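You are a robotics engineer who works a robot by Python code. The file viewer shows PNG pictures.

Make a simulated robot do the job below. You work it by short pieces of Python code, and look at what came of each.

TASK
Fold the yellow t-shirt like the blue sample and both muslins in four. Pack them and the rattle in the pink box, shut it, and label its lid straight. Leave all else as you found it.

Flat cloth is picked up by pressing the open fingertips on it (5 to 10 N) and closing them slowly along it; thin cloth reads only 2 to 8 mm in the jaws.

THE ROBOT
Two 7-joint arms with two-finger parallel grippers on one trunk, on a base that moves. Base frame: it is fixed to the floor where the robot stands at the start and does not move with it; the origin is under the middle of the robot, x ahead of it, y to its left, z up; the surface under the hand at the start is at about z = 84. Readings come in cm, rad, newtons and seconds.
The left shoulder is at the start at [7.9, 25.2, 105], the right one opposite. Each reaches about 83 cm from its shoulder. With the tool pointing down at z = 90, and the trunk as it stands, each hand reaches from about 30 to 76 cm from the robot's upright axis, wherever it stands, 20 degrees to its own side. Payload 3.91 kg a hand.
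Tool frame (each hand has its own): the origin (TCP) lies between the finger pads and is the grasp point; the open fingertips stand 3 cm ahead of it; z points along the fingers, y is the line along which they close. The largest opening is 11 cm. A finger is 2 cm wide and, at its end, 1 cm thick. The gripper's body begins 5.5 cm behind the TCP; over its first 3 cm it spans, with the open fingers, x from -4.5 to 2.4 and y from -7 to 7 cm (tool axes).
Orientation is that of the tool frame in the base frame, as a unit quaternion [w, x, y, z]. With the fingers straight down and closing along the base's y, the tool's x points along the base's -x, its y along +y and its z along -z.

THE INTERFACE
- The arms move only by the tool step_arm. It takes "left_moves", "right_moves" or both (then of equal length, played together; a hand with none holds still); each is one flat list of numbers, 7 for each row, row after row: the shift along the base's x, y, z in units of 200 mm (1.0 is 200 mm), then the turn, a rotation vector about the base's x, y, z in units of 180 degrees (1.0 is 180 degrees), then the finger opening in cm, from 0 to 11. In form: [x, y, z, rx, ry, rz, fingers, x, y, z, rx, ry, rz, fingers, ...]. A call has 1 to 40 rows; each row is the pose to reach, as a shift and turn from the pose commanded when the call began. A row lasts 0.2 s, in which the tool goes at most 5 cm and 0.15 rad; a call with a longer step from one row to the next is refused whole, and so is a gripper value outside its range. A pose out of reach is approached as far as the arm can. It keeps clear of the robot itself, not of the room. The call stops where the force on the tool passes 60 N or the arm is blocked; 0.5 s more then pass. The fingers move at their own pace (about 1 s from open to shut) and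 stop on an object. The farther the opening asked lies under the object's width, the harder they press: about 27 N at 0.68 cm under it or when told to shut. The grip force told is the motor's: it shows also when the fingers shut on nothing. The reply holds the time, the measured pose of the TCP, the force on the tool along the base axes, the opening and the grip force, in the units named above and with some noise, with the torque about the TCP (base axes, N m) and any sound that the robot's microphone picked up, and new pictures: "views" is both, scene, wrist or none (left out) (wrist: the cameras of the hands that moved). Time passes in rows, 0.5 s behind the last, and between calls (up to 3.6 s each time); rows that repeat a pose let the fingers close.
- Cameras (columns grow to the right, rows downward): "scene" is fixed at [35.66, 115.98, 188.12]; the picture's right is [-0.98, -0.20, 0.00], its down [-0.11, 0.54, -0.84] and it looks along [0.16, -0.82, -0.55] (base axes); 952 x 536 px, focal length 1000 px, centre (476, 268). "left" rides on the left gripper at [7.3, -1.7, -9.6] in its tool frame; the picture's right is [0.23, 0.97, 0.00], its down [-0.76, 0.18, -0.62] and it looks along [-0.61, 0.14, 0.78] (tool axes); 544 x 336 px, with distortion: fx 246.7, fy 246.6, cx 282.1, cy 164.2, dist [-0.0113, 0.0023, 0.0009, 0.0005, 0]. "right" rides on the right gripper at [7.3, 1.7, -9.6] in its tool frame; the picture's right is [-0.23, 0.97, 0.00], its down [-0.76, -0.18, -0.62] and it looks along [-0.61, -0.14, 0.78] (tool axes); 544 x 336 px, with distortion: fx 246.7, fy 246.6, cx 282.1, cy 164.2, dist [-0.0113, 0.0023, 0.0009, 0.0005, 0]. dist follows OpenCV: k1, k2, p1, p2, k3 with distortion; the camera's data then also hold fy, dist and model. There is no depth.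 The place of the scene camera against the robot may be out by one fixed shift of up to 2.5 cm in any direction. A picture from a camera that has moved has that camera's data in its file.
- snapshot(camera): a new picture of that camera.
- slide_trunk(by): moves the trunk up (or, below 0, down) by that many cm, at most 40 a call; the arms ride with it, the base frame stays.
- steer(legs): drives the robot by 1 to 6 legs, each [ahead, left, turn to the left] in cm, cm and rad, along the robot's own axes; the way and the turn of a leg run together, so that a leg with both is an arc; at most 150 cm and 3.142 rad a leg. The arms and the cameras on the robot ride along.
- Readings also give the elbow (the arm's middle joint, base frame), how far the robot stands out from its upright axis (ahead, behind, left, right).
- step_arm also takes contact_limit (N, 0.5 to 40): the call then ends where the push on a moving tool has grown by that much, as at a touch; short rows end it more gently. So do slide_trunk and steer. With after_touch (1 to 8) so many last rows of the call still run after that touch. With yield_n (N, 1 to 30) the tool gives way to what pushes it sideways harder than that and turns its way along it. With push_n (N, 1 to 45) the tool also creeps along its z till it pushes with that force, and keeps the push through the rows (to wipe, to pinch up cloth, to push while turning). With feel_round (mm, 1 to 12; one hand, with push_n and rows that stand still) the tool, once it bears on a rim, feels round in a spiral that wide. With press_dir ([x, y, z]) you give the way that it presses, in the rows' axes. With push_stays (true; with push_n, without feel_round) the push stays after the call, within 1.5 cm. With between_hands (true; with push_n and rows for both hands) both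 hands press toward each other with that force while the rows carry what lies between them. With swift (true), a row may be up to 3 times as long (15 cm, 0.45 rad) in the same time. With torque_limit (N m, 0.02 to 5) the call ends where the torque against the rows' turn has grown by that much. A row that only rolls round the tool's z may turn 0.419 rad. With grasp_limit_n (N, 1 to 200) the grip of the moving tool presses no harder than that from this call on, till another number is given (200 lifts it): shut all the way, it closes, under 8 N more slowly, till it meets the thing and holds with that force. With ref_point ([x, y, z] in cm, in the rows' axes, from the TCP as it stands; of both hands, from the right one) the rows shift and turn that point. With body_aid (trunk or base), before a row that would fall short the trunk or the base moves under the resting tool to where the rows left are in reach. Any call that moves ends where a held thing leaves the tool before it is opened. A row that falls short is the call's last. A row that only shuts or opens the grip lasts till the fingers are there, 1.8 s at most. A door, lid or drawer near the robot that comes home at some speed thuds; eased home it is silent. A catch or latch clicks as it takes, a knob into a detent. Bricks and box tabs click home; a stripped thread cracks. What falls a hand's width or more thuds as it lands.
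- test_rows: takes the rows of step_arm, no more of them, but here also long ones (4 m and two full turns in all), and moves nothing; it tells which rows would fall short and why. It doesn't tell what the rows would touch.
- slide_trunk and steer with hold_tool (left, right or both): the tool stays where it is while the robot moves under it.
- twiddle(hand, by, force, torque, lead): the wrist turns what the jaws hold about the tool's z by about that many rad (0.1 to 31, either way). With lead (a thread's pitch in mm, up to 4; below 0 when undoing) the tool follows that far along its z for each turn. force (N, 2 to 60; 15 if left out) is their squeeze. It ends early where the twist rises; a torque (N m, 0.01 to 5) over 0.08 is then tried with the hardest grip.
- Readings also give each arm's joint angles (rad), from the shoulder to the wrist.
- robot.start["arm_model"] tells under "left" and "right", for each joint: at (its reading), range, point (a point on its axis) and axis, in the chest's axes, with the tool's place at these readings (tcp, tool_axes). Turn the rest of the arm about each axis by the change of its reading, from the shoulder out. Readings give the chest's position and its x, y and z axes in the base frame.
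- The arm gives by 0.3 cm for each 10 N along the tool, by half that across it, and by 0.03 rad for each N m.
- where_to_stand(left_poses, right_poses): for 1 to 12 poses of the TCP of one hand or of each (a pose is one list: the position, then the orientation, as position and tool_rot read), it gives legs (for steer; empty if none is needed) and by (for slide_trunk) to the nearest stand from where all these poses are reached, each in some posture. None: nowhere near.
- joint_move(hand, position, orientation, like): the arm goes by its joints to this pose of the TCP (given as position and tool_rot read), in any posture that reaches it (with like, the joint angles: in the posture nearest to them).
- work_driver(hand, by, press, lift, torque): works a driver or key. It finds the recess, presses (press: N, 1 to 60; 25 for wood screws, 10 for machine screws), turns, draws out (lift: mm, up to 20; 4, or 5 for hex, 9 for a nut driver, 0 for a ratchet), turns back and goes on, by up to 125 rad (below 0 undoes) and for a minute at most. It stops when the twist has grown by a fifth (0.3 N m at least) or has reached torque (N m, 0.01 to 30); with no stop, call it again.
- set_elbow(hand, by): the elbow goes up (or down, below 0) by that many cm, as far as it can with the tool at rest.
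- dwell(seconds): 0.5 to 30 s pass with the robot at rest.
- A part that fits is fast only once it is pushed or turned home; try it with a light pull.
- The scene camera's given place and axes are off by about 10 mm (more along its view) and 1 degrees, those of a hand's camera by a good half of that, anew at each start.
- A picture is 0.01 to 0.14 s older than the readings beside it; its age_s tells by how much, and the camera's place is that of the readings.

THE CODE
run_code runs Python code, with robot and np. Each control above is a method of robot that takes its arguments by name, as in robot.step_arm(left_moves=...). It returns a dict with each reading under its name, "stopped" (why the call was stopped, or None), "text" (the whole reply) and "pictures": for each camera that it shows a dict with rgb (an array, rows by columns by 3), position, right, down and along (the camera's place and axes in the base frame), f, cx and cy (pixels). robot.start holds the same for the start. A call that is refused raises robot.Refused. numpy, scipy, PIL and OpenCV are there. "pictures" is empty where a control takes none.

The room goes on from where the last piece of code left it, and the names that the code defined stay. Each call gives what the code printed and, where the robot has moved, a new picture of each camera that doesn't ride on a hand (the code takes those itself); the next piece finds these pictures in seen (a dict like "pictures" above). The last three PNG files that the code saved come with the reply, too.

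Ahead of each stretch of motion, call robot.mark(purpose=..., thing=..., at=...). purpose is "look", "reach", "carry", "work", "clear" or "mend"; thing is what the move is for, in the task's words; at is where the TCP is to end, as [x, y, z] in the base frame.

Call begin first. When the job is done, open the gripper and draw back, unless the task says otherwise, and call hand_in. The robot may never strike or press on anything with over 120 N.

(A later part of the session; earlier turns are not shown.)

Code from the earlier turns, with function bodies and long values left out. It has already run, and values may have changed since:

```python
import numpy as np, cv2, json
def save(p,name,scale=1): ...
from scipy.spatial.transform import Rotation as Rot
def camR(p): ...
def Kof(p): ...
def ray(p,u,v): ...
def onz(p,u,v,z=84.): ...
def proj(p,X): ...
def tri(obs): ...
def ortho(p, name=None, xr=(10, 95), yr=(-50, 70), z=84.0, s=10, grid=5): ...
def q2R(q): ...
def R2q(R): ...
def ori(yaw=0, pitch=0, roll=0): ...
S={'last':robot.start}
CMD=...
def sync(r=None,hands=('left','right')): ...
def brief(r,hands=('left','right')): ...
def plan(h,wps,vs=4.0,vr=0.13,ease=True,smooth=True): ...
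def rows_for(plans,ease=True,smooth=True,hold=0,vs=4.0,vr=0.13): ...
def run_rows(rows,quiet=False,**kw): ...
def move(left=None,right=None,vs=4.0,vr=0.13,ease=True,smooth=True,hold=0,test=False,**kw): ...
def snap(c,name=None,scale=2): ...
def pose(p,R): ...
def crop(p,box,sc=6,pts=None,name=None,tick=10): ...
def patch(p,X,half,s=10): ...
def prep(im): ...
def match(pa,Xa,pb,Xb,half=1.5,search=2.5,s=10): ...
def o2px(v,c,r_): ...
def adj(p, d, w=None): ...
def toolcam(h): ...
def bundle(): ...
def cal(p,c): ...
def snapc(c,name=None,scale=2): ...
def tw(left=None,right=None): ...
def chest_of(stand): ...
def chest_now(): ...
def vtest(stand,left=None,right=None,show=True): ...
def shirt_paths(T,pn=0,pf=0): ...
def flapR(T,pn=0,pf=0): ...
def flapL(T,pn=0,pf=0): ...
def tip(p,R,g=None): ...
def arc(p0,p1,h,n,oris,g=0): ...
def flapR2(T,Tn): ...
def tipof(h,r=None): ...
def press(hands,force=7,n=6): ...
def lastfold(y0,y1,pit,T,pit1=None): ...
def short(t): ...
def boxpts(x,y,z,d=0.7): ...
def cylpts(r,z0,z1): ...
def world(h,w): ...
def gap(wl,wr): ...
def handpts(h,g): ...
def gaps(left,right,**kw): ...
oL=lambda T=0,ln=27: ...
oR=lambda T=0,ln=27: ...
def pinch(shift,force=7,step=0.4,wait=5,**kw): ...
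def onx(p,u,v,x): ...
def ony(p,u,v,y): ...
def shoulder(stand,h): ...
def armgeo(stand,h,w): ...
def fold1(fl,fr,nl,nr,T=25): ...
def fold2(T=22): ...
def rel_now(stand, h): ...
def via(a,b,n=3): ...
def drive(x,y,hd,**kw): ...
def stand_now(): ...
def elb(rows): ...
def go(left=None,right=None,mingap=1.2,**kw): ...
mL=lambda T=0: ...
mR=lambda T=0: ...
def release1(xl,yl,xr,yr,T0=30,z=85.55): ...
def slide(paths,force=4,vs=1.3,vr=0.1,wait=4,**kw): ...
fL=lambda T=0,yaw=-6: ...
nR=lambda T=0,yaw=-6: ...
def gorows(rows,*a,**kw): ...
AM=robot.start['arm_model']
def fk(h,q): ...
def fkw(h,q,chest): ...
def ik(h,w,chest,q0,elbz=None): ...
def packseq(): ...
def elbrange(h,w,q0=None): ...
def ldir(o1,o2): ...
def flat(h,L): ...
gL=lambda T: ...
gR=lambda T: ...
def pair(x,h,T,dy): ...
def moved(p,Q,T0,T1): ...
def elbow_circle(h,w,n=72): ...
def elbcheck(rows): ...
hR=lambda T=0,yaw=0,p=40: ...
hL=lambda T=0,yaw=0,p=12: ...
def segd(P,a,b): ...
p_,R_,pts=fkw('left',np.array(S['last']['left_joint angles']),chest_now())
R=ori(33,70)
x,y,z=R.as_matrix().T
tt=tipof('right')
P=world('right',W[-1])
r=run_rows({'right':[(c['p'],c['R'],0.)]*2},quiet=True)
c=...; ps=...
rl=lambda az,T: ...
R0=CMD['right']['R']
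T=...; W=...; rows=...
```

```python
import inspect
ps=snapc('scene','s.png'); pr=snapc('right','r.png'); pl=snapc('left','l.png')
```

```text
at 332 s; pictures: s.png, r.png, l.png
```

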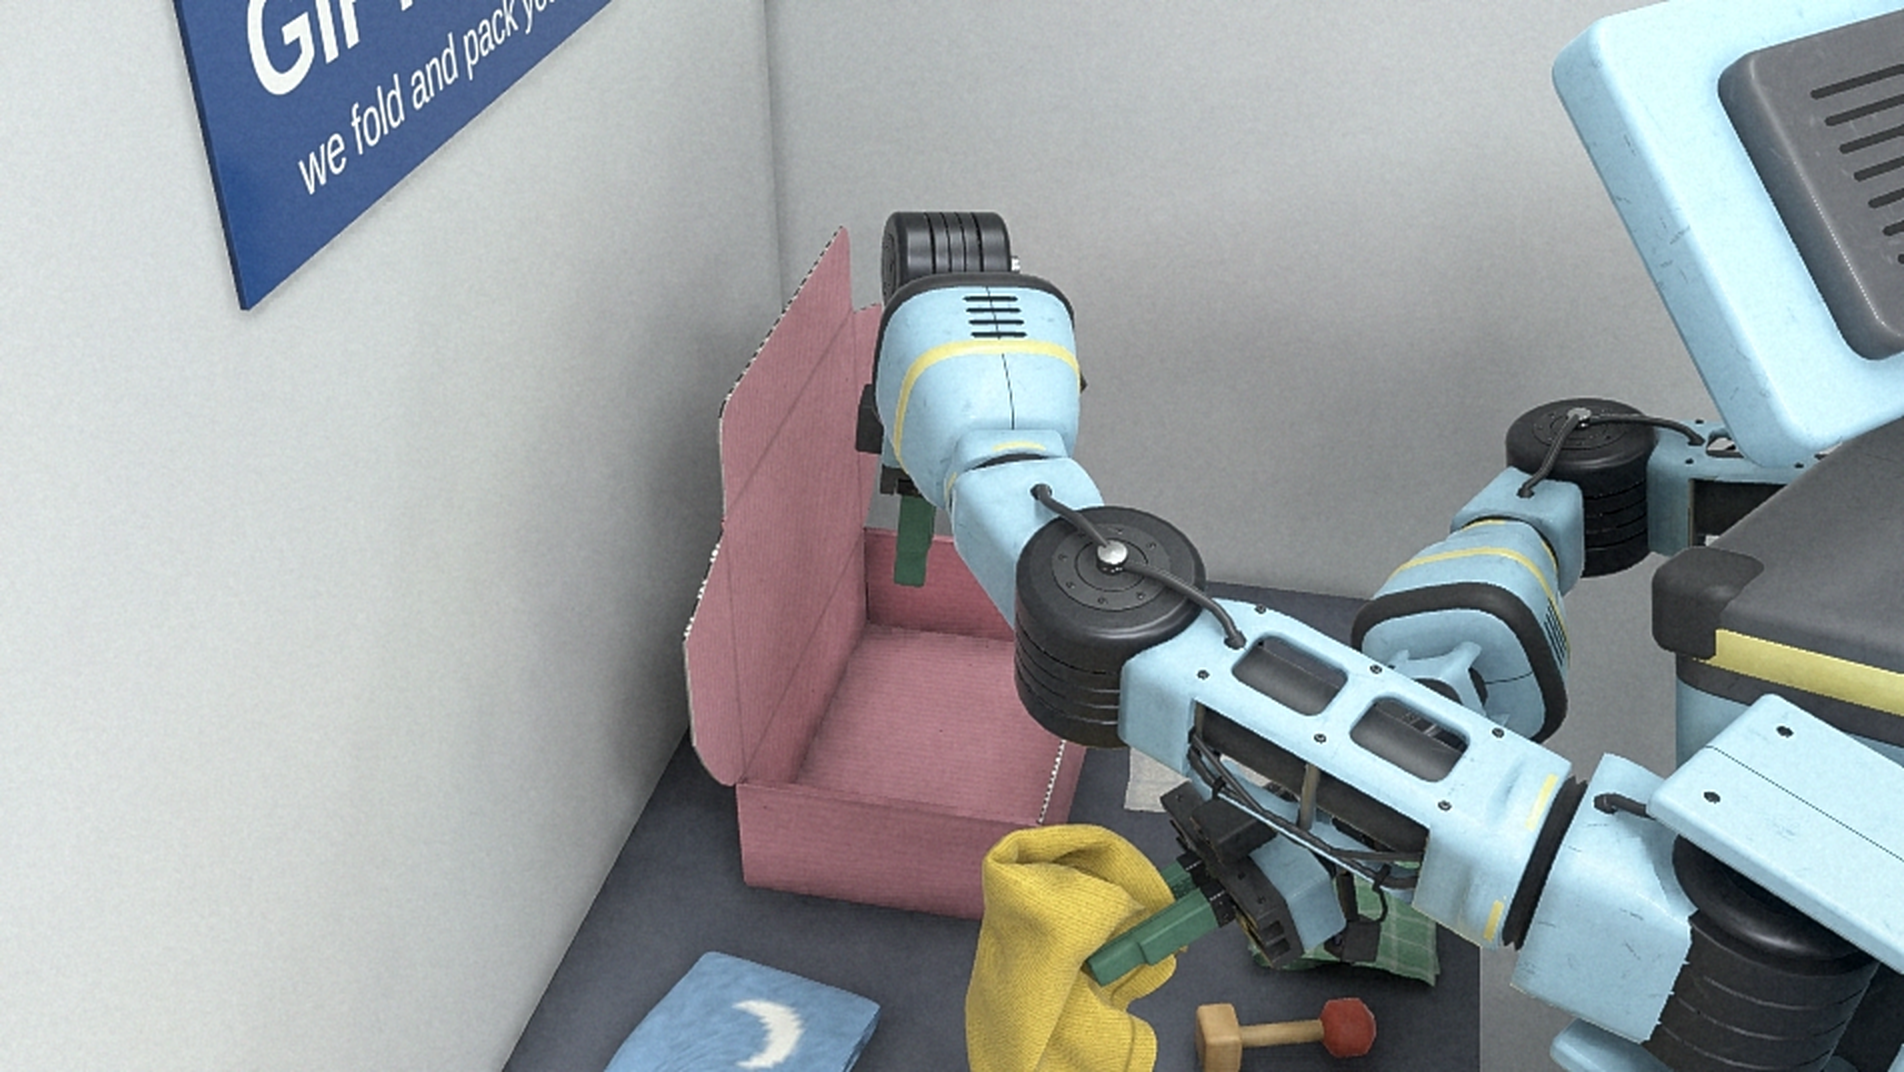

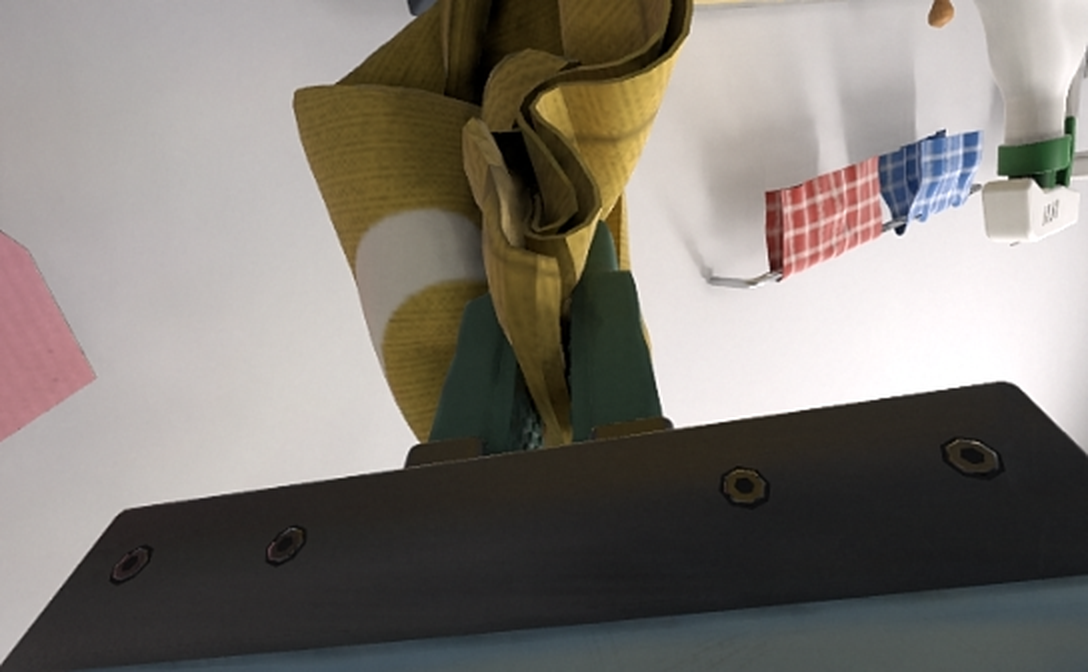

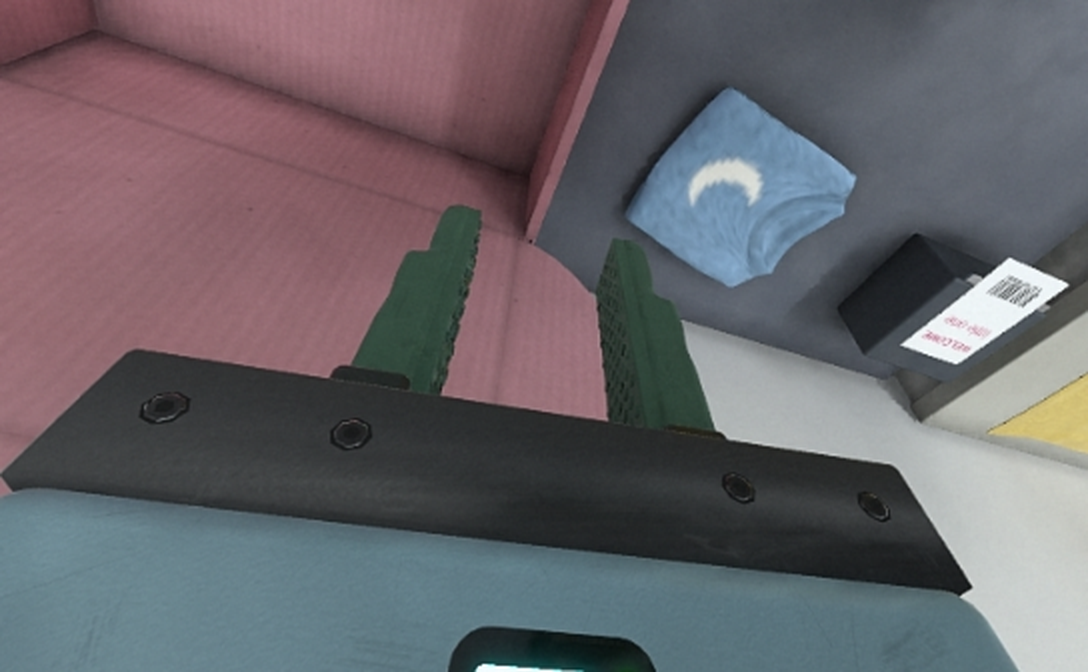

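```python
r=S['last'];print(r['robot x, y, heading'],r['stands out'],r['right_joint angles'],r['left_joint angles'])
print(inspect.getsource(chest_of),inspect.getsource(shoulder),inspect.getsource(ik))
print(chest_now()[0],shoulder(stand_now(),'left'),shoulder(stand_now(),'right'),stand_now())
wR=(CMD['right']['p'],CMD['right']['R'],0)
for st in [(0,24.3,-20),(-1,25,-10),(-2,26,0),(0,26,0)]:
    print(st,armgeo(st,'right',wR),shoulder(st,'left'),shoulder(st,'right')); vtest(st,right=[wR])
print({h:[j['range'] for j in robot.start['arm_model'][h]['joints']] if 'joints' in robot.start['arm_model'][h] else robot.start['arm_model'][h] for h in ['right']})
```

```text
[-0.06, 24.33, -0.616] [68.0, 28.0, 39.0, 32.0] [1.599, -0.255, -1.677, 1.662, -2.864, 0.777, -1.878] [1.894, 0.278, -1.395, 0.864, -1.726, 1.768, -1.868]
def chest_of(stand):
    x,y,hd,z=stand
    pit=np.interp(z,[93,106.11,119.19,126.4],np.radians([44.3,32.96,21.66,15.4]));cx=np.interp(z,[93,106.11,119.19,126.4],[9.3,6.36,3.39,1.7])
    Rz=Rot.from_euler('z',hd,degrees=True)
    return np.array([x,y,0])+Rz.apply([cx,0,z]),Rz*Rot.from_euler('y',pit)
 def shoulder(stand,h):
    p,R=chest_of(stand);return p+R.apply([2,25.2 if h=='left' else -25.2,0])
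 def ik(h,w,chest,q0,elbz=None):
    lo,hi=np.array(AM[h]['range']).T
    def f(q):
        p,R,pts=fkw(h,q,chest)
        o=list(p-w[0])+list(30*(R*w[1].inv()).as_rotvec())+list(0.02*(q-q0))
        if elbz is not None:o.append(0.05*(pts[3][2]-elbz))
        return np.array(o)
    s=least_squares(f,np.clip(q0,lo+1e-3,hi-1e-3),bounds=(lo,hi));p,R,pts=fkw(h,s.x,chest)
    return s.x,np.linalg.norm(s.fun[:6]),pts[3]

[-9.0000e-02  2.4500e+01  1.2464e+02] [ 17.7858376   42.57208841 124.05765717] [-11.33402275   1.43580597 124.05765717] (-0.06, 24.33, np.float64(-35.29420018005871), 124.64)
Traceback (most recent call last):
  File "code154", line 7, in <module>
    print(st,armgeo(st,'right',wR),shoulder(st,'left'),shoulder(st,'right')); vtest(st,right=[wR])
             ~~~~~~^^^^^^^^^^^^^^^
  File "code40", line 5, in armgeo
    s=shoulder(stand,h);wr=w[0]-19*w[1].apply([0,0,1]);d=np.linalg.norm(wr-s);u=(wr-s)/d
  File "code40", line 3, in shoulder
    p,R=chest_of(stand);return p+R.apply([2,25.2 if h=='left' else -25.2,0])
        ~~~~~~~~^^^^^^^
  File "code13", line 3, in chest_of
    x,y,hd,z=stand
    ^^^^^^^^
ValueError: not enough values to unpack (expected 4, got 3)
at 332 s; pictures: none, as the robot has not moved
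```

```python
print(np.round(AM['right']['range'],2))
def simpath(h,stand,wps,q0,start=None,verbose=True,elb='up'):
    ch=chest_of(stand);q=np.array(q0,float);prev=start or (CMD[h]['p'],CMD[h]['R']);out=[]
    for w in wps:
        n=max(2,int(np.ceil(max(np.linalg.norm(w[0]-prev[0])/5,(w[1]*prev[1].inv()).magnitude()/0.25))));em=0
        for f in np.arange(1,n+1)/n:
            ww=(prev[0]+(w[0]-prev[0])*f,Rot.from_rotvec((w[1]*prev[1].inv()).as_rotvec()*f)*prev[1])
            q,e,el=ik(h,ww,ch,q,None);em=max(em,e)
        prev=w;out.append((q.copy(),em,el))
        if verbose: print('  tip',np.round(w[0]+3*w[1].apply([0,0,1]),1),'q',np.round(q,2),'e %.1f'%em,'elb',np.round(el),'wr',np.round(w[0]-19*w[1].apply([0,0,1])))
    return out
def laypath(end,psi,pit=-35):
    d=np.array([np.cos(np.radians(psi+90)),np.sin(np.radians(psi+90)),0]);e=np.array([end[0],end[1],84.25])
    return [tip(e-d*s+[0,0,h],ori(psi,pit,-T),0) for s,h,T in[(17,19,0),(14,14,8),(10,9.5,18),(5.5,5.5,30),(0,2.3,40)]]
q0=S['last']['right_joint angles']
for st,end,psi in[(stand_now(),(52,30),-150),(stand_now(),(50,29),-170),((0,26,-5,124.6),(48,31),-140),((0,26,-5,124.6),(46,30),-160)]:
    print(st,end,psi);L=laypath(end,psi)
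    W=[tip((47,36,105),ori(-20,35),0),tip((46,38,104.5),ori(-90,0),0)]+L
    simpath('right',st,W,q0)
```

```text
[[-1.15  2.97]
 [-0.4   2.57]
 [-2.57  2.57]
 [ 0.03  2.51]
 [-2.86  2.86]
 [-2.01  2.01]
 [-3.    3.  ]]
(-0.06, 24.33, np.float64(-35.29420018005871), 124.64) (52, 30) -150
  tip [ 47.  36. 105.] q [ 1.79 -0.4  -1.57  1.58 -2.27  1.47 -1.47] e 12.0 elb [ 22.  -3. 122.] wr [ 35.  40. 123.]
  tip [ 46.   38.  104.5] q [ 1.94 -0.4  -1.57  1.35 -1.52  1.32 -0.44] e 14.4 elb [ 22.  -3. 126.] wr [ 46.  38. 126.]
  tip [ 43.5  44.7 103.2] q [ 1.61 -0.4  -1.57  1.6  -2.29  1.12  0.9 ] e 12.5 elb [ 21.  -2. 117.] wr [ 33.  38. 121.]
  tip [45.  42.1 98.2] q [ 1.44 -0.4  -1.57  1.47 -2.31  1.05  0.81] e 8.3 elb [ 20.  -1. 112.] wr [ 35.  34. 116.]
  tip [47.  38.7 93.8] q [ 1.38 -0.4  -1.57  1.27 -2.14  0.9   0.65] e 4.8 elb [ 19.  -1. 110.] wr [ 39.  28. 111.]
  tip [49.2 34.8 89.8] q [ 1.35 -0.4  -1.57  1.   -1.74  0.75  0.29] e 2.0 elb [ 19.  -0. 109.] wr [ 43.  21. 105.]
  tip [52.  30.  86.6] q [ 1.33 -0.4  -1.57  0.71 -1.25  0.75 -0.17] e 1.8 elb [ 18.  -0. 109.] wr [ 47.  14. 100.]
(-0.06, 24.33, np.float64(-35.29420018005871), 124.64) (50, 29) -170
  tip [ 47.  36. 105.] q [ 1.79 -0.4  -1.57  1.58 -2.27  1.47 -1.47] e 12.0 elb [ 22.  -3. 122.] wr [ 35.  40. 123.]
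  tip [ 46.   38.  104.5] q [ 1.94 -0.4  -1.57  1.35 -1.52  1.32 -0.44] e 14.4 elb [ 22.  -3. 126.] wr [ 46.  38. 126.]
  tip [ 47.   45.7 103.2] q [ 1.59 -0.4  -1.57  1.59 -2.41  1.2   1.19] e 14.6 elb [ 21.  -2. 116.] wr [ 35.  44. 121.]
  tip [47.6 42.8 98.2] q [ 1.39 -0.4  -1.57  1.5  -2.52  1.15  1.15] e 12.4 elb [ 19.  -1. 111.] wr [ 36.  38. 116.]
  tip [48.3 38.8 93.8] q [ 1.31 -0.4  -1.57  1.35 -2.49  1.01  1.11] e 7.5 elb [ 18.  -0. 108.] wr [ 37.  31. 111.]
  tip [49.  34.4 89.8] q [ 1.27 -0.4  -1.57  1.14 -2.3   0.78  0.98] e 2.4 elb [ 18.   0. 108.] wr [ 38.  23. 105.]
  tip [50.  29.  86.6] q [ 1.2  -0.26 -1.5   1.09 -2.01  0.61  0.67] e 0.0 elb [ 16.  -3. 105.] wr [ 40.  15. 100.]
(0, 26, -5, 124.6) (48, 31) -140
  tip [ 47.  36. 105.] q [ 1.61 -0.29 -1.37  1.45 -2.48  1.98 -1.4 ] e 0.0 elb [ 33.  10. 117.] wr [ 35.  40. 123.]
  tip [ 46.   38.  104.5] q [ 1.52 -0.39 -0.98  1.08 -2.25  1.99 -0.44] e 0.0 elb [ 32.  13. 116.] wr [ 46.  38. 126.]
  tip [ 37.1  44.  103.2] q [ 1.04 -0.32 -1.12  1.83 -2.85  1.84  0.61] e 0.0 elb [ 25.  12. 102.] wr [ 27.  36. 121.]
  tip [39.  41.7 98.2] q [ 0.93 -0.18 -1.05  1.85 -2.78  1.66  0.57] e 0.0 elb [23.  7. 99.] wr [ 31.  32. 116.]
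  tip [41.6 38.7 93.8] q [ 0.84 -0.06 -0.93  1.81 -2.63  1.46  0.46] e 0.0 elb [21.  3. 97.] wr [ 35.  26. 111.]
  tip [44.5 35.2 89.8] q [ 0.78  0.03 -0.78  1.68 -2.38  1.3   0.29] e 0.0 elb [19.  0. 95.] wr [ 41.  20. 105.]
  tip [48.  31.  86.6] q [ 0.78  0.06 -0.64  1.46 -2.11  1.24  0.06] e 0.0 elb [19. -1. 96.] wr [ 46.  14. 100.]
(0, 26, -5, 124.6) (46, 30) -160
  tip [ 47.  36. 105.] q [ 1.61 -0.29 -1.37  1.45 -2.48  1.98 -1.4 ] e 0.0 elb [ 33.  10. 117.] wr [ 35.  40. 123.]
  tip [ 46.   38.  104.5] q [ 1.52 -0.39 -0.98  1.08 -2.25  1.99 -0.44] e 0.0 elb [ 32.  13. 116.] wr [ 46.  38. 126.]
  tip [ 40.2  46.  103.2] q [ 1.25 -0.4  -1.24  1.6  -2.82  1.84  1.05] e 0.0 elb [ 28.  14. 108.] wr [ 28.  42. 121.]
  tip [41.2 43.2 98.2] q [ 1.12 -0.23 -1.23  1.71 -2.83  1.67  1.06] e 0.0 elb [ 27.   9. 103.] wr [ 30.  36. 116.]
  tip [42.6 39.4 93.8] q [ 1.   -0.03 -1.18  1.8  -2.78  1.44  1.04] e 0.0 elb [ 24.   2. 100.] wr [ 33.  30. 111.]
  tip [44.1 35.2 89.8] q [ 0.89  0.16 -1.08  1.82 -2.64  1.15  0.96] e 0.0 elb [21. -4. 97.] wr [ 35.  22. 105.]
  tip [46.  30.  86.6] q [ 0.82  0.32 -1.    1.75 -2.37  0.88  0.79] e 0.0 elb [19. -9. 97.] wr [ 38.  15. 100.]
at 332 s; pictures: none, as the robot has not moved
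```

```python
wR=(CMD['right']['p'],CMD['right']['R'],0)
for st in [(0,28,-25,124.6),(0,32,-15,124.6),(0,36,-5,124.6)]:
    print(np.round(armgeo(st,'right',wR),1)); vtest(st,right=[wR])
stA=(0,36,-5,124.6)
for end,psi,pit in[((50,33),-145,-35),((49,32),-140,-38)]:
    L=laypath(end,psi,pit)
    W=[tip((47,38,106),ori(-10,30),0),tip((45,42,105),ori(-80,-10),0)]+L
    simpath('right',stA,W,q0);vtest(stA,right=[wR]+W)
```

```text
[42.  -7.3]
(0, 28, -25, 124.6) right hand would fall short: row 1 (row 1: joint 5 at its end (1 is at the shoulder); short by 8.8 cm and 0.157 rad
[36.7 -7.7]
(0, 32, -15, 124.6) right hand would fall short: row 1 (row 1: joint 5 at its end (1 is at the shoulder); short by 20.4 cm and 0.332 rad
[31.1 -7.8]
(0, 36, -5, 124.6) right hand would fall short: row 1 (row 1: joint 5 at its end (1 is at the shoulder); short by 32.1 cm and 0.506 rad
  tip [ 47.  38. 106.] q [ 1.7   0.03 -1.38  1.77 -2.24  1.87 -1.48] e 0.0 elb [ 35.  10. 119.] wr [ 36.  40. 125.]
  tip [ 45.  42. 105.] q [ 1.45 -0.11 -0.96  1.45 -2.04  1.96 -0.52] e 0.0 elb [ 33.  14. 112.] wr [ 46.  38. 127.]
  tip [ 40.2  46.9 103.2] q [ 1.07 -0.15 -1.04  1.96 -2.78  1.87  0.64] e 0.0 elb [ 26.  16. 102.] wr [ 30.  40. 121.]
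  tip [42.  44.5 98.2] q [ 0.94 -0.02 -0.97  1.96 -2.71  1.67  0.59] e 0.0 elb [23. 12. 99.] wr [ 33.  35. 116.]
  tip [44.3 41.2 93.8] q [ 0.84  0.1  -0.84  1.9  -2.55  1.46  0.47] e 0.0 elb [21.  8. 96.] wr [ 37.  29. 111.]
  tip [46.8 37.5 89.8] q [ 0.77  0.18 -0.7   1.75 -2.3   1.29  0.29] e 0.0 elb [18.  5. 96.] wr [ 42.  23. 105.]
  tip [50.  33.  86.6] q [ 0.77  0.21 -0.56  1.51 -2.02  1.23  0.04] e 0.0 elb [18.  4. 96.] wr [ 46.  16. 100.]
(0, 36, -5, 124.6) right hand would fall short: row 1, 2, 4, 5, 6, 7, 8 (row 1: joint 5 at its end (1 is at the shoulder); short by 32.1 cm and 0.506 rad
  tip [ 47.  38. 106.] q [ 1.7   0.03 -1.38  1.77 -2.24  1.87 -1.48] e 0.0 elb [ 35.  10. 119.] wr [ 36.  40. 125.]
  tip [ 45.  42. 105.] q [ 1.45 -0.11 -0.96  1.45 -2.04  1.96 -0.52] e 0.0 elb [ 33.  14. 112.] wr [ 46.  38. 127.]
  tip [ 38.1  45.  103.2] q [ 1.   -0.07 -1.04  2.12 -2.78  1.85  0.57] e 0.0 elb [ 25.  14. 100.] wr [ 28.  36. 121.]
  tip [40.  42.7 98.2] q [ 0.88  0.06 -0.95  2.09 -2.69  1.64  0.51] e 0.0 elb [22.  9. 97.] wr [ 31.  32. 115.]
  tip [42.6 39.7 93.8] q [ 0.78  0.17 -0.82  1.99 -2.51  1.43  0.39] e 0.0 elb [19.  6. 96.] wr [ 36.  27. 110.]
  tip [45.5 36.2 89.8] q [ 0.73  0.23 -0.67  1.8  -2.23  1.27  0.2 ] e 0.0 elb [17.  3. 95.] wr [ 41.  21. 105.]
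  tip [49.  32.  86.6] q [ 0.74  0.24 -0.55  1.53 -1.96  1.24 -0.05] e 0.0 elb [18.  3. 96.] wr [ 46.  15. 100.]
(0, 36, -5, 124.6) right hand would fall short: row 1, 2, 4, 5, 6, 7, 8 (row 1: joint 5 at its end (1 is at the shoulder); short by 32.1 cm and 0.506 rad
at 332 s; pictures: scene
```

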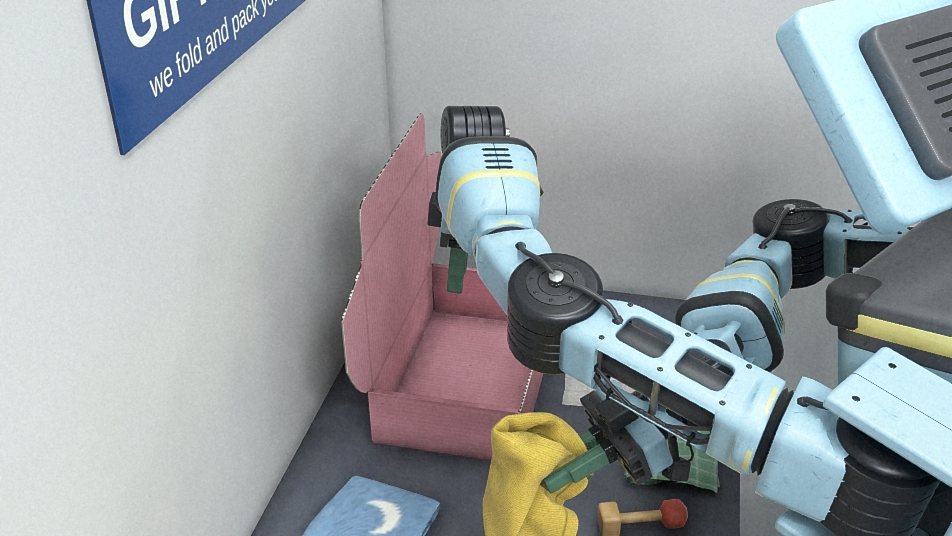

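```python
WL=[((66,20,118),ori(-30,4),3.8),((63,36,117),ori(-65,2),3.8),((57,46,115),ori(-90,0),3.8)]
WR=[(CMD['right']['p'],CMD['right']['R'],0),tip((47,29,107.5),ori(5,50),0),tip((46,24,107.5),ori(-40,25),0),tip((46,22,107.5),ori(-105,-5),0),tip((46,22,107.5),ori(-168,-35),0)]
rl_=rows_for({'left':plan('left',WL,4,0.13)})['left'];rr_=rows_for({'right':plan('right',WR[1:],3,0.12)})['right']
k=7
RL=rl_+[rl_[-1]]*(k+len(rr_)-len(rl_));RR=[(CMD['right']['p'],CMD['right']['R'],0)]*k+rr_
print(len(rl_),len(rr_))
rows={'left':RL,'right':RR}
print([round(gap(a,b),1) for a,b in zip(RL,RR)][::2])
print(robot.test_rows(left_moves=flat('left',RL[:40]),right_moves=flat('right',RR[:40]))['text'])
elbcheck(rows)
for st in[(0,30,-12,124.6),(0,33,-12,124.6)]:
    print(st);simpath('right',st,laypath((50,33),-145),[1.2,0,-1.2,1.6,-2.2,1.3,0.6],start=laypath((50,33),-145)[0])
```

```text
14 34
[np.float64(23.3), np.float64(19.5), np.float64(17.3), np.float64(16.8), np.float64(14.3), np.float64(14.1), np.float64(14.7), np.float64(14.1), np.float64(13.9), np.float64(13.6), np.float64(13.2), np.float64(12.7), np.float64(11.0), np.float64(10.7), np.float64(11.2), np.float64(12.6), np.float64(13.8), np.float64(15.4), np.float64(17.2), np.float64(19.2), np.float64(19.9)]
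left hand would fall short: row 9, 10, 11, 12, 13, 14, 15, 16, 17, 18, 19, 20, 21, 22, 23, 24, 25, 26, 27, 28, 29, 30, 31, 32, 33, 34, 35, 36, 37, 38, 39, 40 (row 9: joint 7 at its end (1 is at the shoulder); short by 1.4 cm and 0.052 rad; another posture of the arm reaches the last pose; with body_aid the robot looks for a place from which the rows are in reach)
right hand would fall short: row 11, 12, 13, 14, 15, 16, 17, 18, 19, 20, 21, 22, 23, 24, 25, 26, 27, 28, 29, 30, 31, 32, 33, 34, 35, 36, 37, 38, 39, 40 (row 11: the arm would meet the robot's body; short by 0.6 cm and 0.087 rad; another posture of the arm reaches the last pose; with body_aid the robot looks for a place from which the rows are in reach)
left 
  0: low 119 up 140 j5 -0.66 j6 1.31 j7 -2.13 e0.0 d60
  6: low 113 up 142 j5 -0.92 j6 1.30 j7 -2.97 e0.0 d53
  11: low 108 up 123 j5 -1.52 j6 2.01 j7 -3.00 e10.2 d45
  17: low 106 up 123 j5 -1.45 j6 2.01 j7 -3.00 e14.0 d42
  23: low 106 up 123 j5 -1.45 j6 2.01 j7 -3.00 e14.0 d42
  29: low 106 up 123 j5 -1.45 j6 2.01 j7 -3.00 e14.0 d42
  34: low 106 up 123 j5 -1.45 j6 2.01 j7 -3.00 e14.0 d42
  40: low 106 up 123 j5 -1.45 j6 2.01 j7 -3.00 e14.0 d42
right 
  0: low 99 up 124 j5 -2.86 j6 0.73 j7 -1.64 e0.4 d48
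  6: low 99 up 124 j5 -2.86 j6 0.73 j7 -1.64 e0.4 d48
  11: low 102 up 129 j5 -2.35 j6 1.09 j7 -1.56 e0.2 d49
  17: low 109 up 127 j5 -2.03 j6 1.51 j7 -1.44 e3.5 d56
  23: low 116 up 129 j5 -1.66 j6 1.55 j7 -1.02 e4.2 d60
  29: low 117 up 128 j5 -1.40 j6 1.48 j7 -0.55 e2.3 d61
  34: low 110 up 138 j5 -0.88 j6 0.85 j7 -0.06 e0.0 d56
  40: low 104 up 143 j5 -1.43 j6 0.51 j7 1.20 e0.0 d50
(0, 30, -12, 124.6)
  tip [ 40.2  46.9 103.2] q [ 1.4  -0.29 -1.33  1.69 -2.52  1.61  0.9 ] e 0.0 elb [ 29.  11. 111.] wr [ 30.  40. 121.]
  tip [42.  44.5 98.2] q [ 1.28 -0.15 -1.32  1.7  -2.5   1.42  0.85] e 0.0 elb [ 27.   6. 107.] wr [ 33.  35. 116.]
  tip [44.3 41.2 93.8] q [ 1.18 -0.   -1.26  1.66 -2.4   1.21  0.73] e 0.0 elb [ 25.   2. 104.] wr [ 37.  29. 111.]
  tip [46.8 37.5 89.8] q [ 1.1   0.1  -1.17  1.53 -2.15  1.01  0.49] e 0.0 elb [ 23.  -1. 102.] wr [ 42.  23. 105.]
  tip [50.  33.  86.6] q [ 1.05  0.13 -1.04  1.31 -1.84  0.95  0.14] e 0.0 elb [ 22.  -2. 101.] wr [ 46.  16. 100.]
(0, 33, -12, 124.6)
  tip [ 40.2  46.9 103.2] q [ 1.39 -0.21 -1.31  1.78 -2.5   1.63  0.89] e 0.0 elb [ 29.  11. 110.] wr [ 30.  40. 121.]
  tip [42.  44.5 98.2] q [ 1.27 -0.06 -1.3   1.79 -2.49  1.43  0.83] e 0.0 elb [ 27.   7. 106.] wr [ 33.  35. 116.]
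  tip [44.3 41.2 93.8] q [ 1.17  0.08 -1.24  1.73 -2.37  1.21  0.7 ] e 0.0 elb [ 24.   2. 103.] wr [ 37.  29. 111.]
  tip [46.8 37.5 89.8] q [ 1.09  0.17 -1.14  1.58 -2.12  1.02  0.46] e 0.0 elb [ 22.  -1. 102.] wr [ 42.  23. 105.]
  tip [50.  33.  86.6] q [ 1.04  0.2  -1.01  1.34 -1.8   0.98  0.1 ] e 0.0 elb [ 21.  -1. 101.] wr [ 46.  16. 100.]
at 332 s; pictures: scene
```

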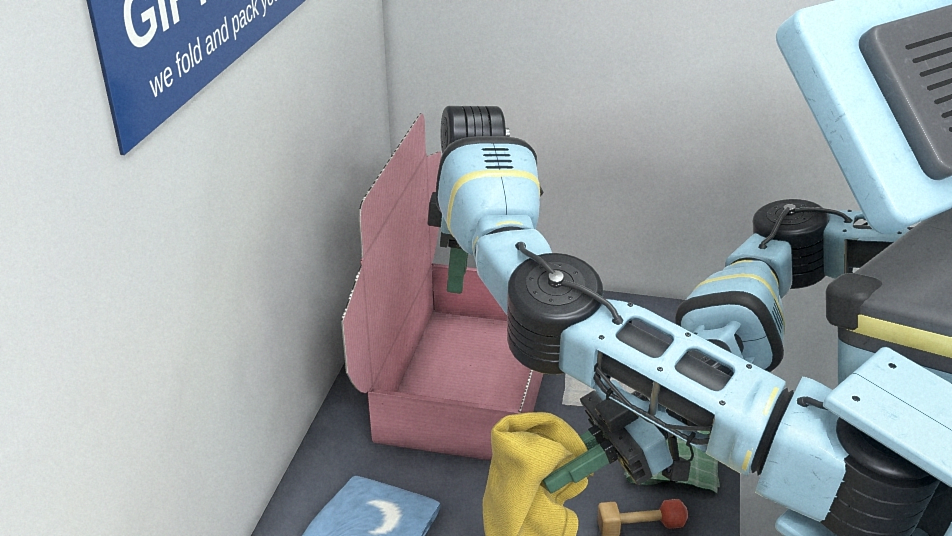

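```python
WL=[((66,20,118),ori(35,4),3.8),((61,39,116),ori(75,2),3.8)]
WR=[tip((46.5,25,108.5),ori(12,60),0),tip((45,19,108.5),ori(-35,32),0),tip((44,17,108.5),ori(-100,-2),0),tip((45,20,107.5),ori(-168,-35),0)]
rl_=rows_for({'left':plan('left',WL,4,0.13)})['left'];rr_=rows_for({'right':plan('right',WR,3,0.125)})['right']
k=5
RL=rl_+[rl_[-1]]*(k+len(rr_)-len(rl_));RR=[(CMD['right']['p'],CMD['right']['R'],0)]*k+rr_
print(len(rl_),len(rr_))
rows={'left':RL,'right':RR}
print([float(round(gap(a,b),1)) for a,b in zip(RL,RR)][::2])
print(robot.test_rows(left_moves=flat('left',RL[:40]),right_moves=flat('right',RR[:40]))['text'])
elbcheck(rows)
# clearance between right hand and left forearm/upper arm (elbow-up and lowest elbow)
sh=shoulder(stand_now(),'left');o=[]
for a,b in zip(RL,RR):
    c,d=elbow_circle('left',a);wr=a[0]-19*a[1].apply([0,0,1]);P=world('right',b);P=np.vstack([P,b[0]-19*b[1].apply([0,0,1])])
    cc=c[(c[:,2]>=min(126,c[:,2].max()-1))]; cc=cc[np.argmax(cc[:,1])]
    o.append(float(round(min(segd(P,cc,wr).min(),segd(P,sh,cc).min()),1)))
print(o[::2])
```

```text
11 33
[23.1, 20.9, 19.5, 16.1, 16.8, 18.1, 17.1, 16.1, 14.7, 13.8, 13.8, 13.2, 12.0, 9.9, 10.2, 11.1, 12.6, 13.6, 14.9]
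right hand would fall short: row 14, 15, 16, 17, 18, 19, 20, 21, 22, 23, 24, 25, 26, 27, 28, 29, 30, 31, 32, 33, 34, 35, 36, 37, 38 (row 14: the arm would meet the robot's body; short by 0.2 cm and 0.052 rad; another posture of the arm reaches the last pose; with body_aid the robot looks for a place from which the rows are in reach)
left 
  0: low 119 up 140 j5 -0.66 j6 1.32 j7 -2.01 e0.0 d60
  5: low 114 up 142 j5 -0.90 j6 1.35 j7 -1.48 e0.0 d55
  11: low 108 up 136 j5 -1.24 j6 1.53 j7 -0.85 e0.0 d46
  16: low 108 up 136 j5 -1.24 j6 1.53 j7 -0.85 e0.0 d46
  21: low 108 up 136 j5 -1.24 j6 1.53 j7 -0.85 e0.0 d46
  26: low 108 up 136 j5 -1.24 j6 1.53 j7 -0.85 e0.0 d46
  32: low 108 up 136 j5 -1.24 j6 1.53 j7 -0.85 e0.0 d46
  37: low 108 up 136 j5 -1.24 j6 1.53 j7 -0.85 e0.0 d46
right 
  0: low 99 up 124 j5 -2.86 j6 0.73 j7 -1.64 e0.4 d48
  5: low 99 up 129 j5 -2.86 j6 0.75 j7 -1.40 e0.3 d47
  11: low 102 up 140 j5 -2.04 j6 0.92 j7 -1.17 e0.0 d47
  16: low 109 up 131 j5 -1.84 j6 1.54 j7 -1.32 e0.4 d54
  21: low 113 up 132 j5 -1.47 j6 1.50 j7 -1.00 e0.2 d57
  26: low 114 up 136 j5 -0.87 j6 1.30 j7 -0.74 e0.0 d59
  32: low 108 up 144 j5 -0.46 j6 0.58 j7 -0.19 e0.0 d52
  37: low 104 up 145 j5 -1.37 j6 0.38 j7 1.22 e0.0 d48
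[12.6, 15.1, 16.5, 19.3, 18.4, 17.1, 16.6, 17.3, 18.9, 21.4, 21.5, 21.3, 20.9, 20.2, 21.0, 22.4, 23.6, 24.7, 24.8]
at 332 s; pictures: scene
```

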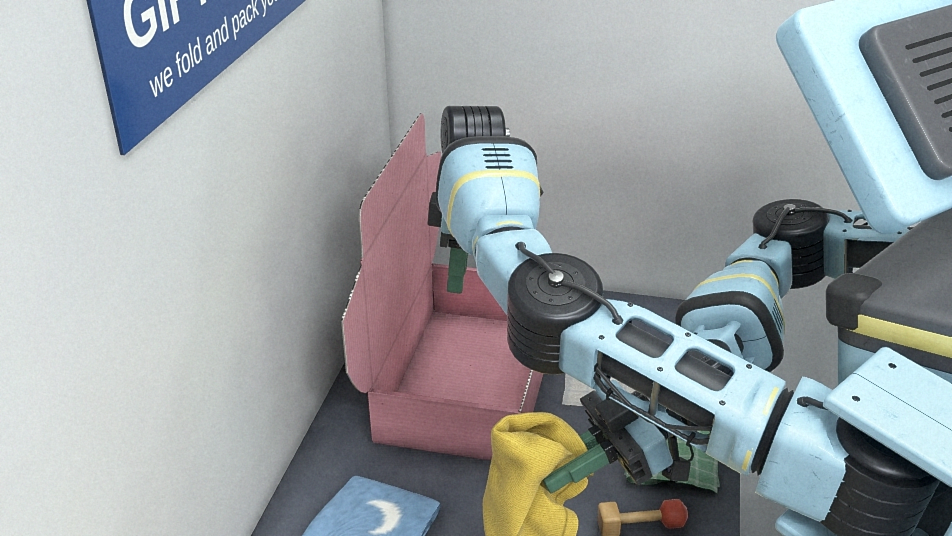

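```python
def dr(az,tilt,roll): return ori(az,tilt)*Rot.from_euler('z',roll,degrees=True)   # roll 0: camera below, 180: camera on top
print((dr(12,35,180)*ori(-168,-35).inv()).magnitude())
WR=[tip((46,26,108.5),dr(28,55,25),0),tip((45,21,108.5),dr(22,38,75),0),tip((45,20,108),dr(16,33,130),0),tip((45,20,107.5),dr(12,35,180),0)]
rr_=rows_for({'right':plan('right',WR,3,0.125)})['right']
RL=rl_+[rl_[-1]]*(k+len(rr_)-len(rl_));RR=[(CMD['right']['p'],CMD['right']['R'],0)]*k+rr_
print(len(rl_),len(rr_))
rows={'left':RL,'right':RR}
print([float(round(gap(a,b),1)) for a,b in zip(RL,RR)][::2])
print(robot.test_rows(left_moves=flat('left',RL[:40]),right_moves=flat('right',RR[:40]))['text'])
elbcheck({'right':RR})
```

```text
1.532090843050893e-16
11 30
[23.1, 20.9, 19.5, 16.2, 16.0, 17.8, 18.3, 17.7, 17.4, 17.6, 17.3, 17.1, 16.1, 14.3, 13.8, 14.2, 14.6, 15.2]
every row is in reach
right 
  0: low 99 up 124 j5 -2.86 j6 0.73 j7 -1.64 e0.4 d48
  5: low 99 up 128 j5 -2.86 j6 0.71 j7 -1.41 e0.3 d47
  10: low 100 up 143 j5 -2.76 j6 0.36 j7 -0.26 e0.0 d46
  15: low 102 up 146 j5 -1.98 j6 0.20 j7 -0.38 e0.0 d46
  19: low 104 up 146 j5 -1.28 j6 0.23 j7 -0.61 e0.0 d47
  24: low 104 up 145 j5 -1.16 j6 0.32 j7 -0.14 e0.0 d48
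  29: low 104 up 145 j5 -1.22 j6 0.35 j7 0.52 e0.0 d48
  34: low 104 up 145 j5 -1.37 j6 0.38 j7 1.22 e0.0 d48
at 332 s; pictures: scene
```

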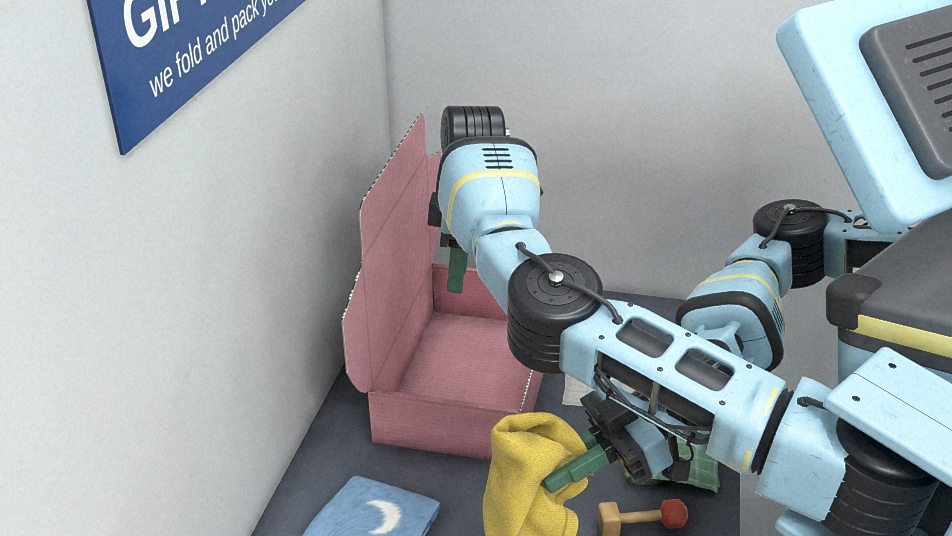

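```python
robot.mark(purpose='mend',thing='yellow t-shirt',at=[float(v) for v in RR[-1][0]])
r=gorows(rows,contact_limit=None) if False else gorows(rows)
ps=snapc('scene','s.png'); pr=snapc('right','r.png'); pl=snapc('left','l.png')
```

```text
35 rows, gap 13.8, elbow bound -12.2, every row is in reach
t 339.5 stopped: None
  left p [61.03, 38.98, 116.02] z [ 0.01  0.03 -1.  ] y [-0.97  0.26 -0.  ] F [-0.1, -0.2, 0.1] w 3.77 gf 0.1 elb [43.71, 62.6, 126.4]
  right p [43.24, 19.68, 110.03] z [ 0.56  0.12 -0.82] y [ 0.21 -0.98  0.  ] F [0.0, 0.3, -0.1] w 0.85 gf 8.9 elb [17.31, -6.7, 113.8]
  > left joints allow a turn about the tool's z of: [2.094, -3.665]
  > right joints allow a turn about the tool's z of: [0.873, -4.189]
  > stops so far: 1
at 342 s; pictures: scene, s.png, r.png, l.png
```

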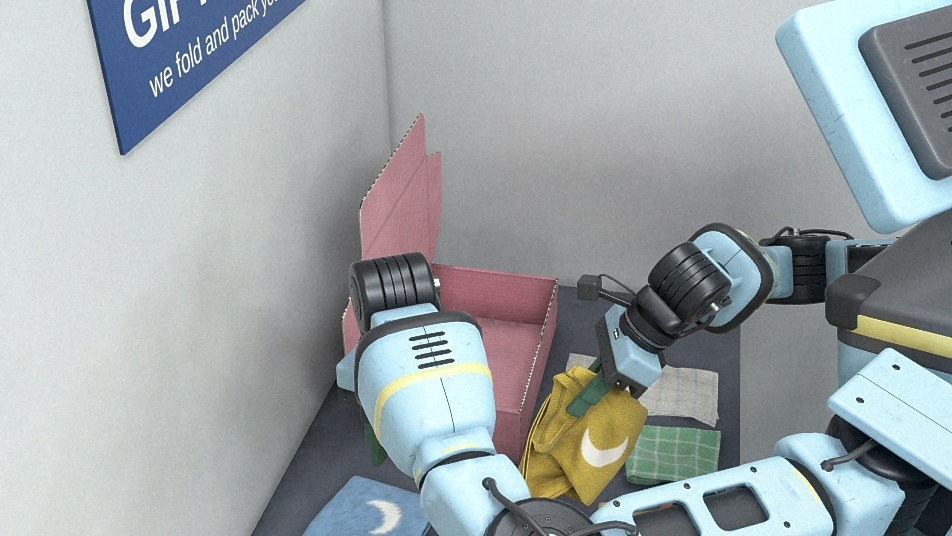

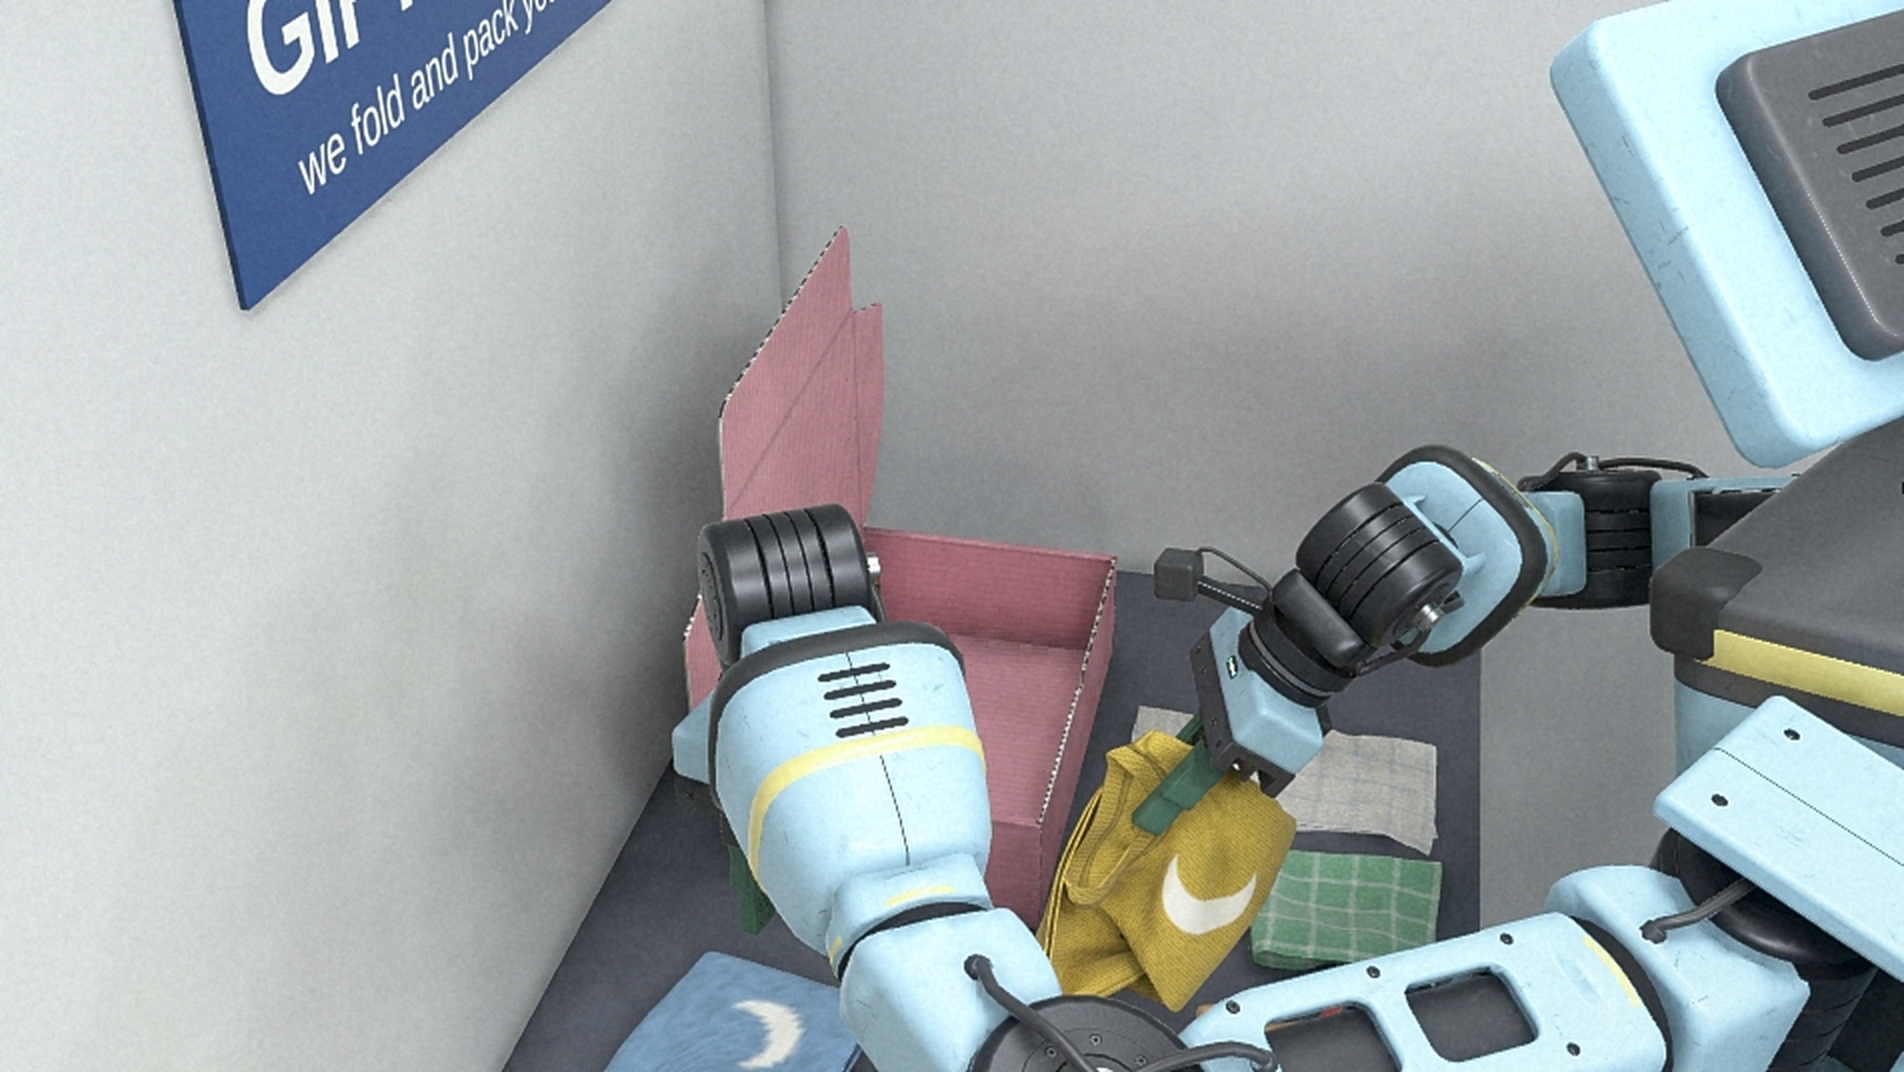

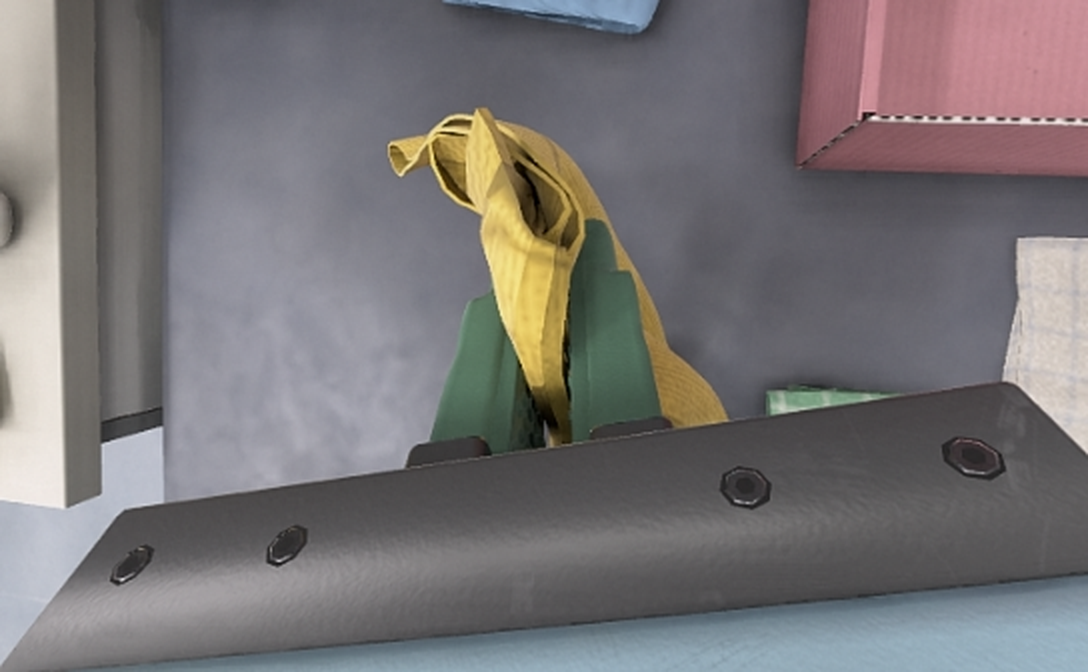

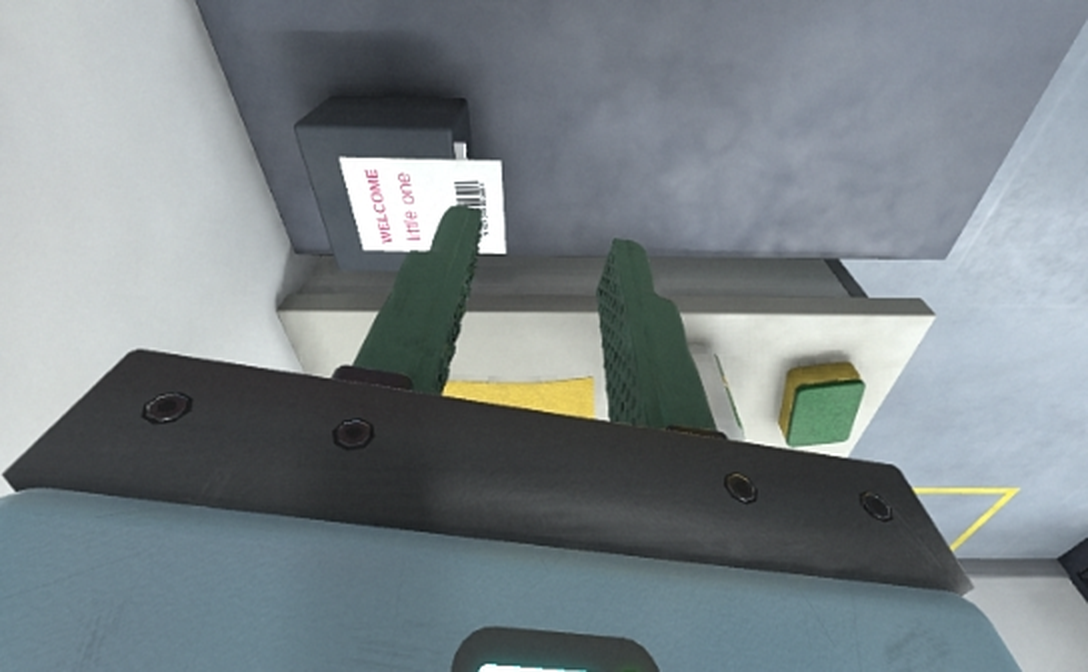

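```python
LAB1=pl
robot.mark(purpose='carry',thing='yellow t-shirt',at=[41.5,44.8,110])
r=drive(0,32,-12,hold_tool='left')
ps=snapc('scene','s.png'); pr=snapc('right','r.png'); pl=snapc('left','l.png')
print(tipof('right'))
```

```text
t 345.5 stopped: None
  left p [60.87, 39.83, 116.02] z [ 0.01  0.04 -1.  ] y [-0.97  0.24 -0.  ] F [0.0, -0.1, 0.1] w 3.77 gf 0.0 elb [39.51, 60.8, 129.0]
  right p [41.45, 45.51, 109.98] z [ 0.46  0.34 -0.82] y [ 0.59 -0.81  0.  ] F [-0.1, -0.1, 0.3] w 0.85 gf 9.1 elb [28.59, 10.82, 113.79]
  > stops so far: 1
[0.3, 32.05, -0.195] [64.0, 28.0, 43.0, 32.0]
[ 42.84025692  46.52332254 107.52228498]
at 347 s; pictures: scene, s.png, r.png, l.png
```

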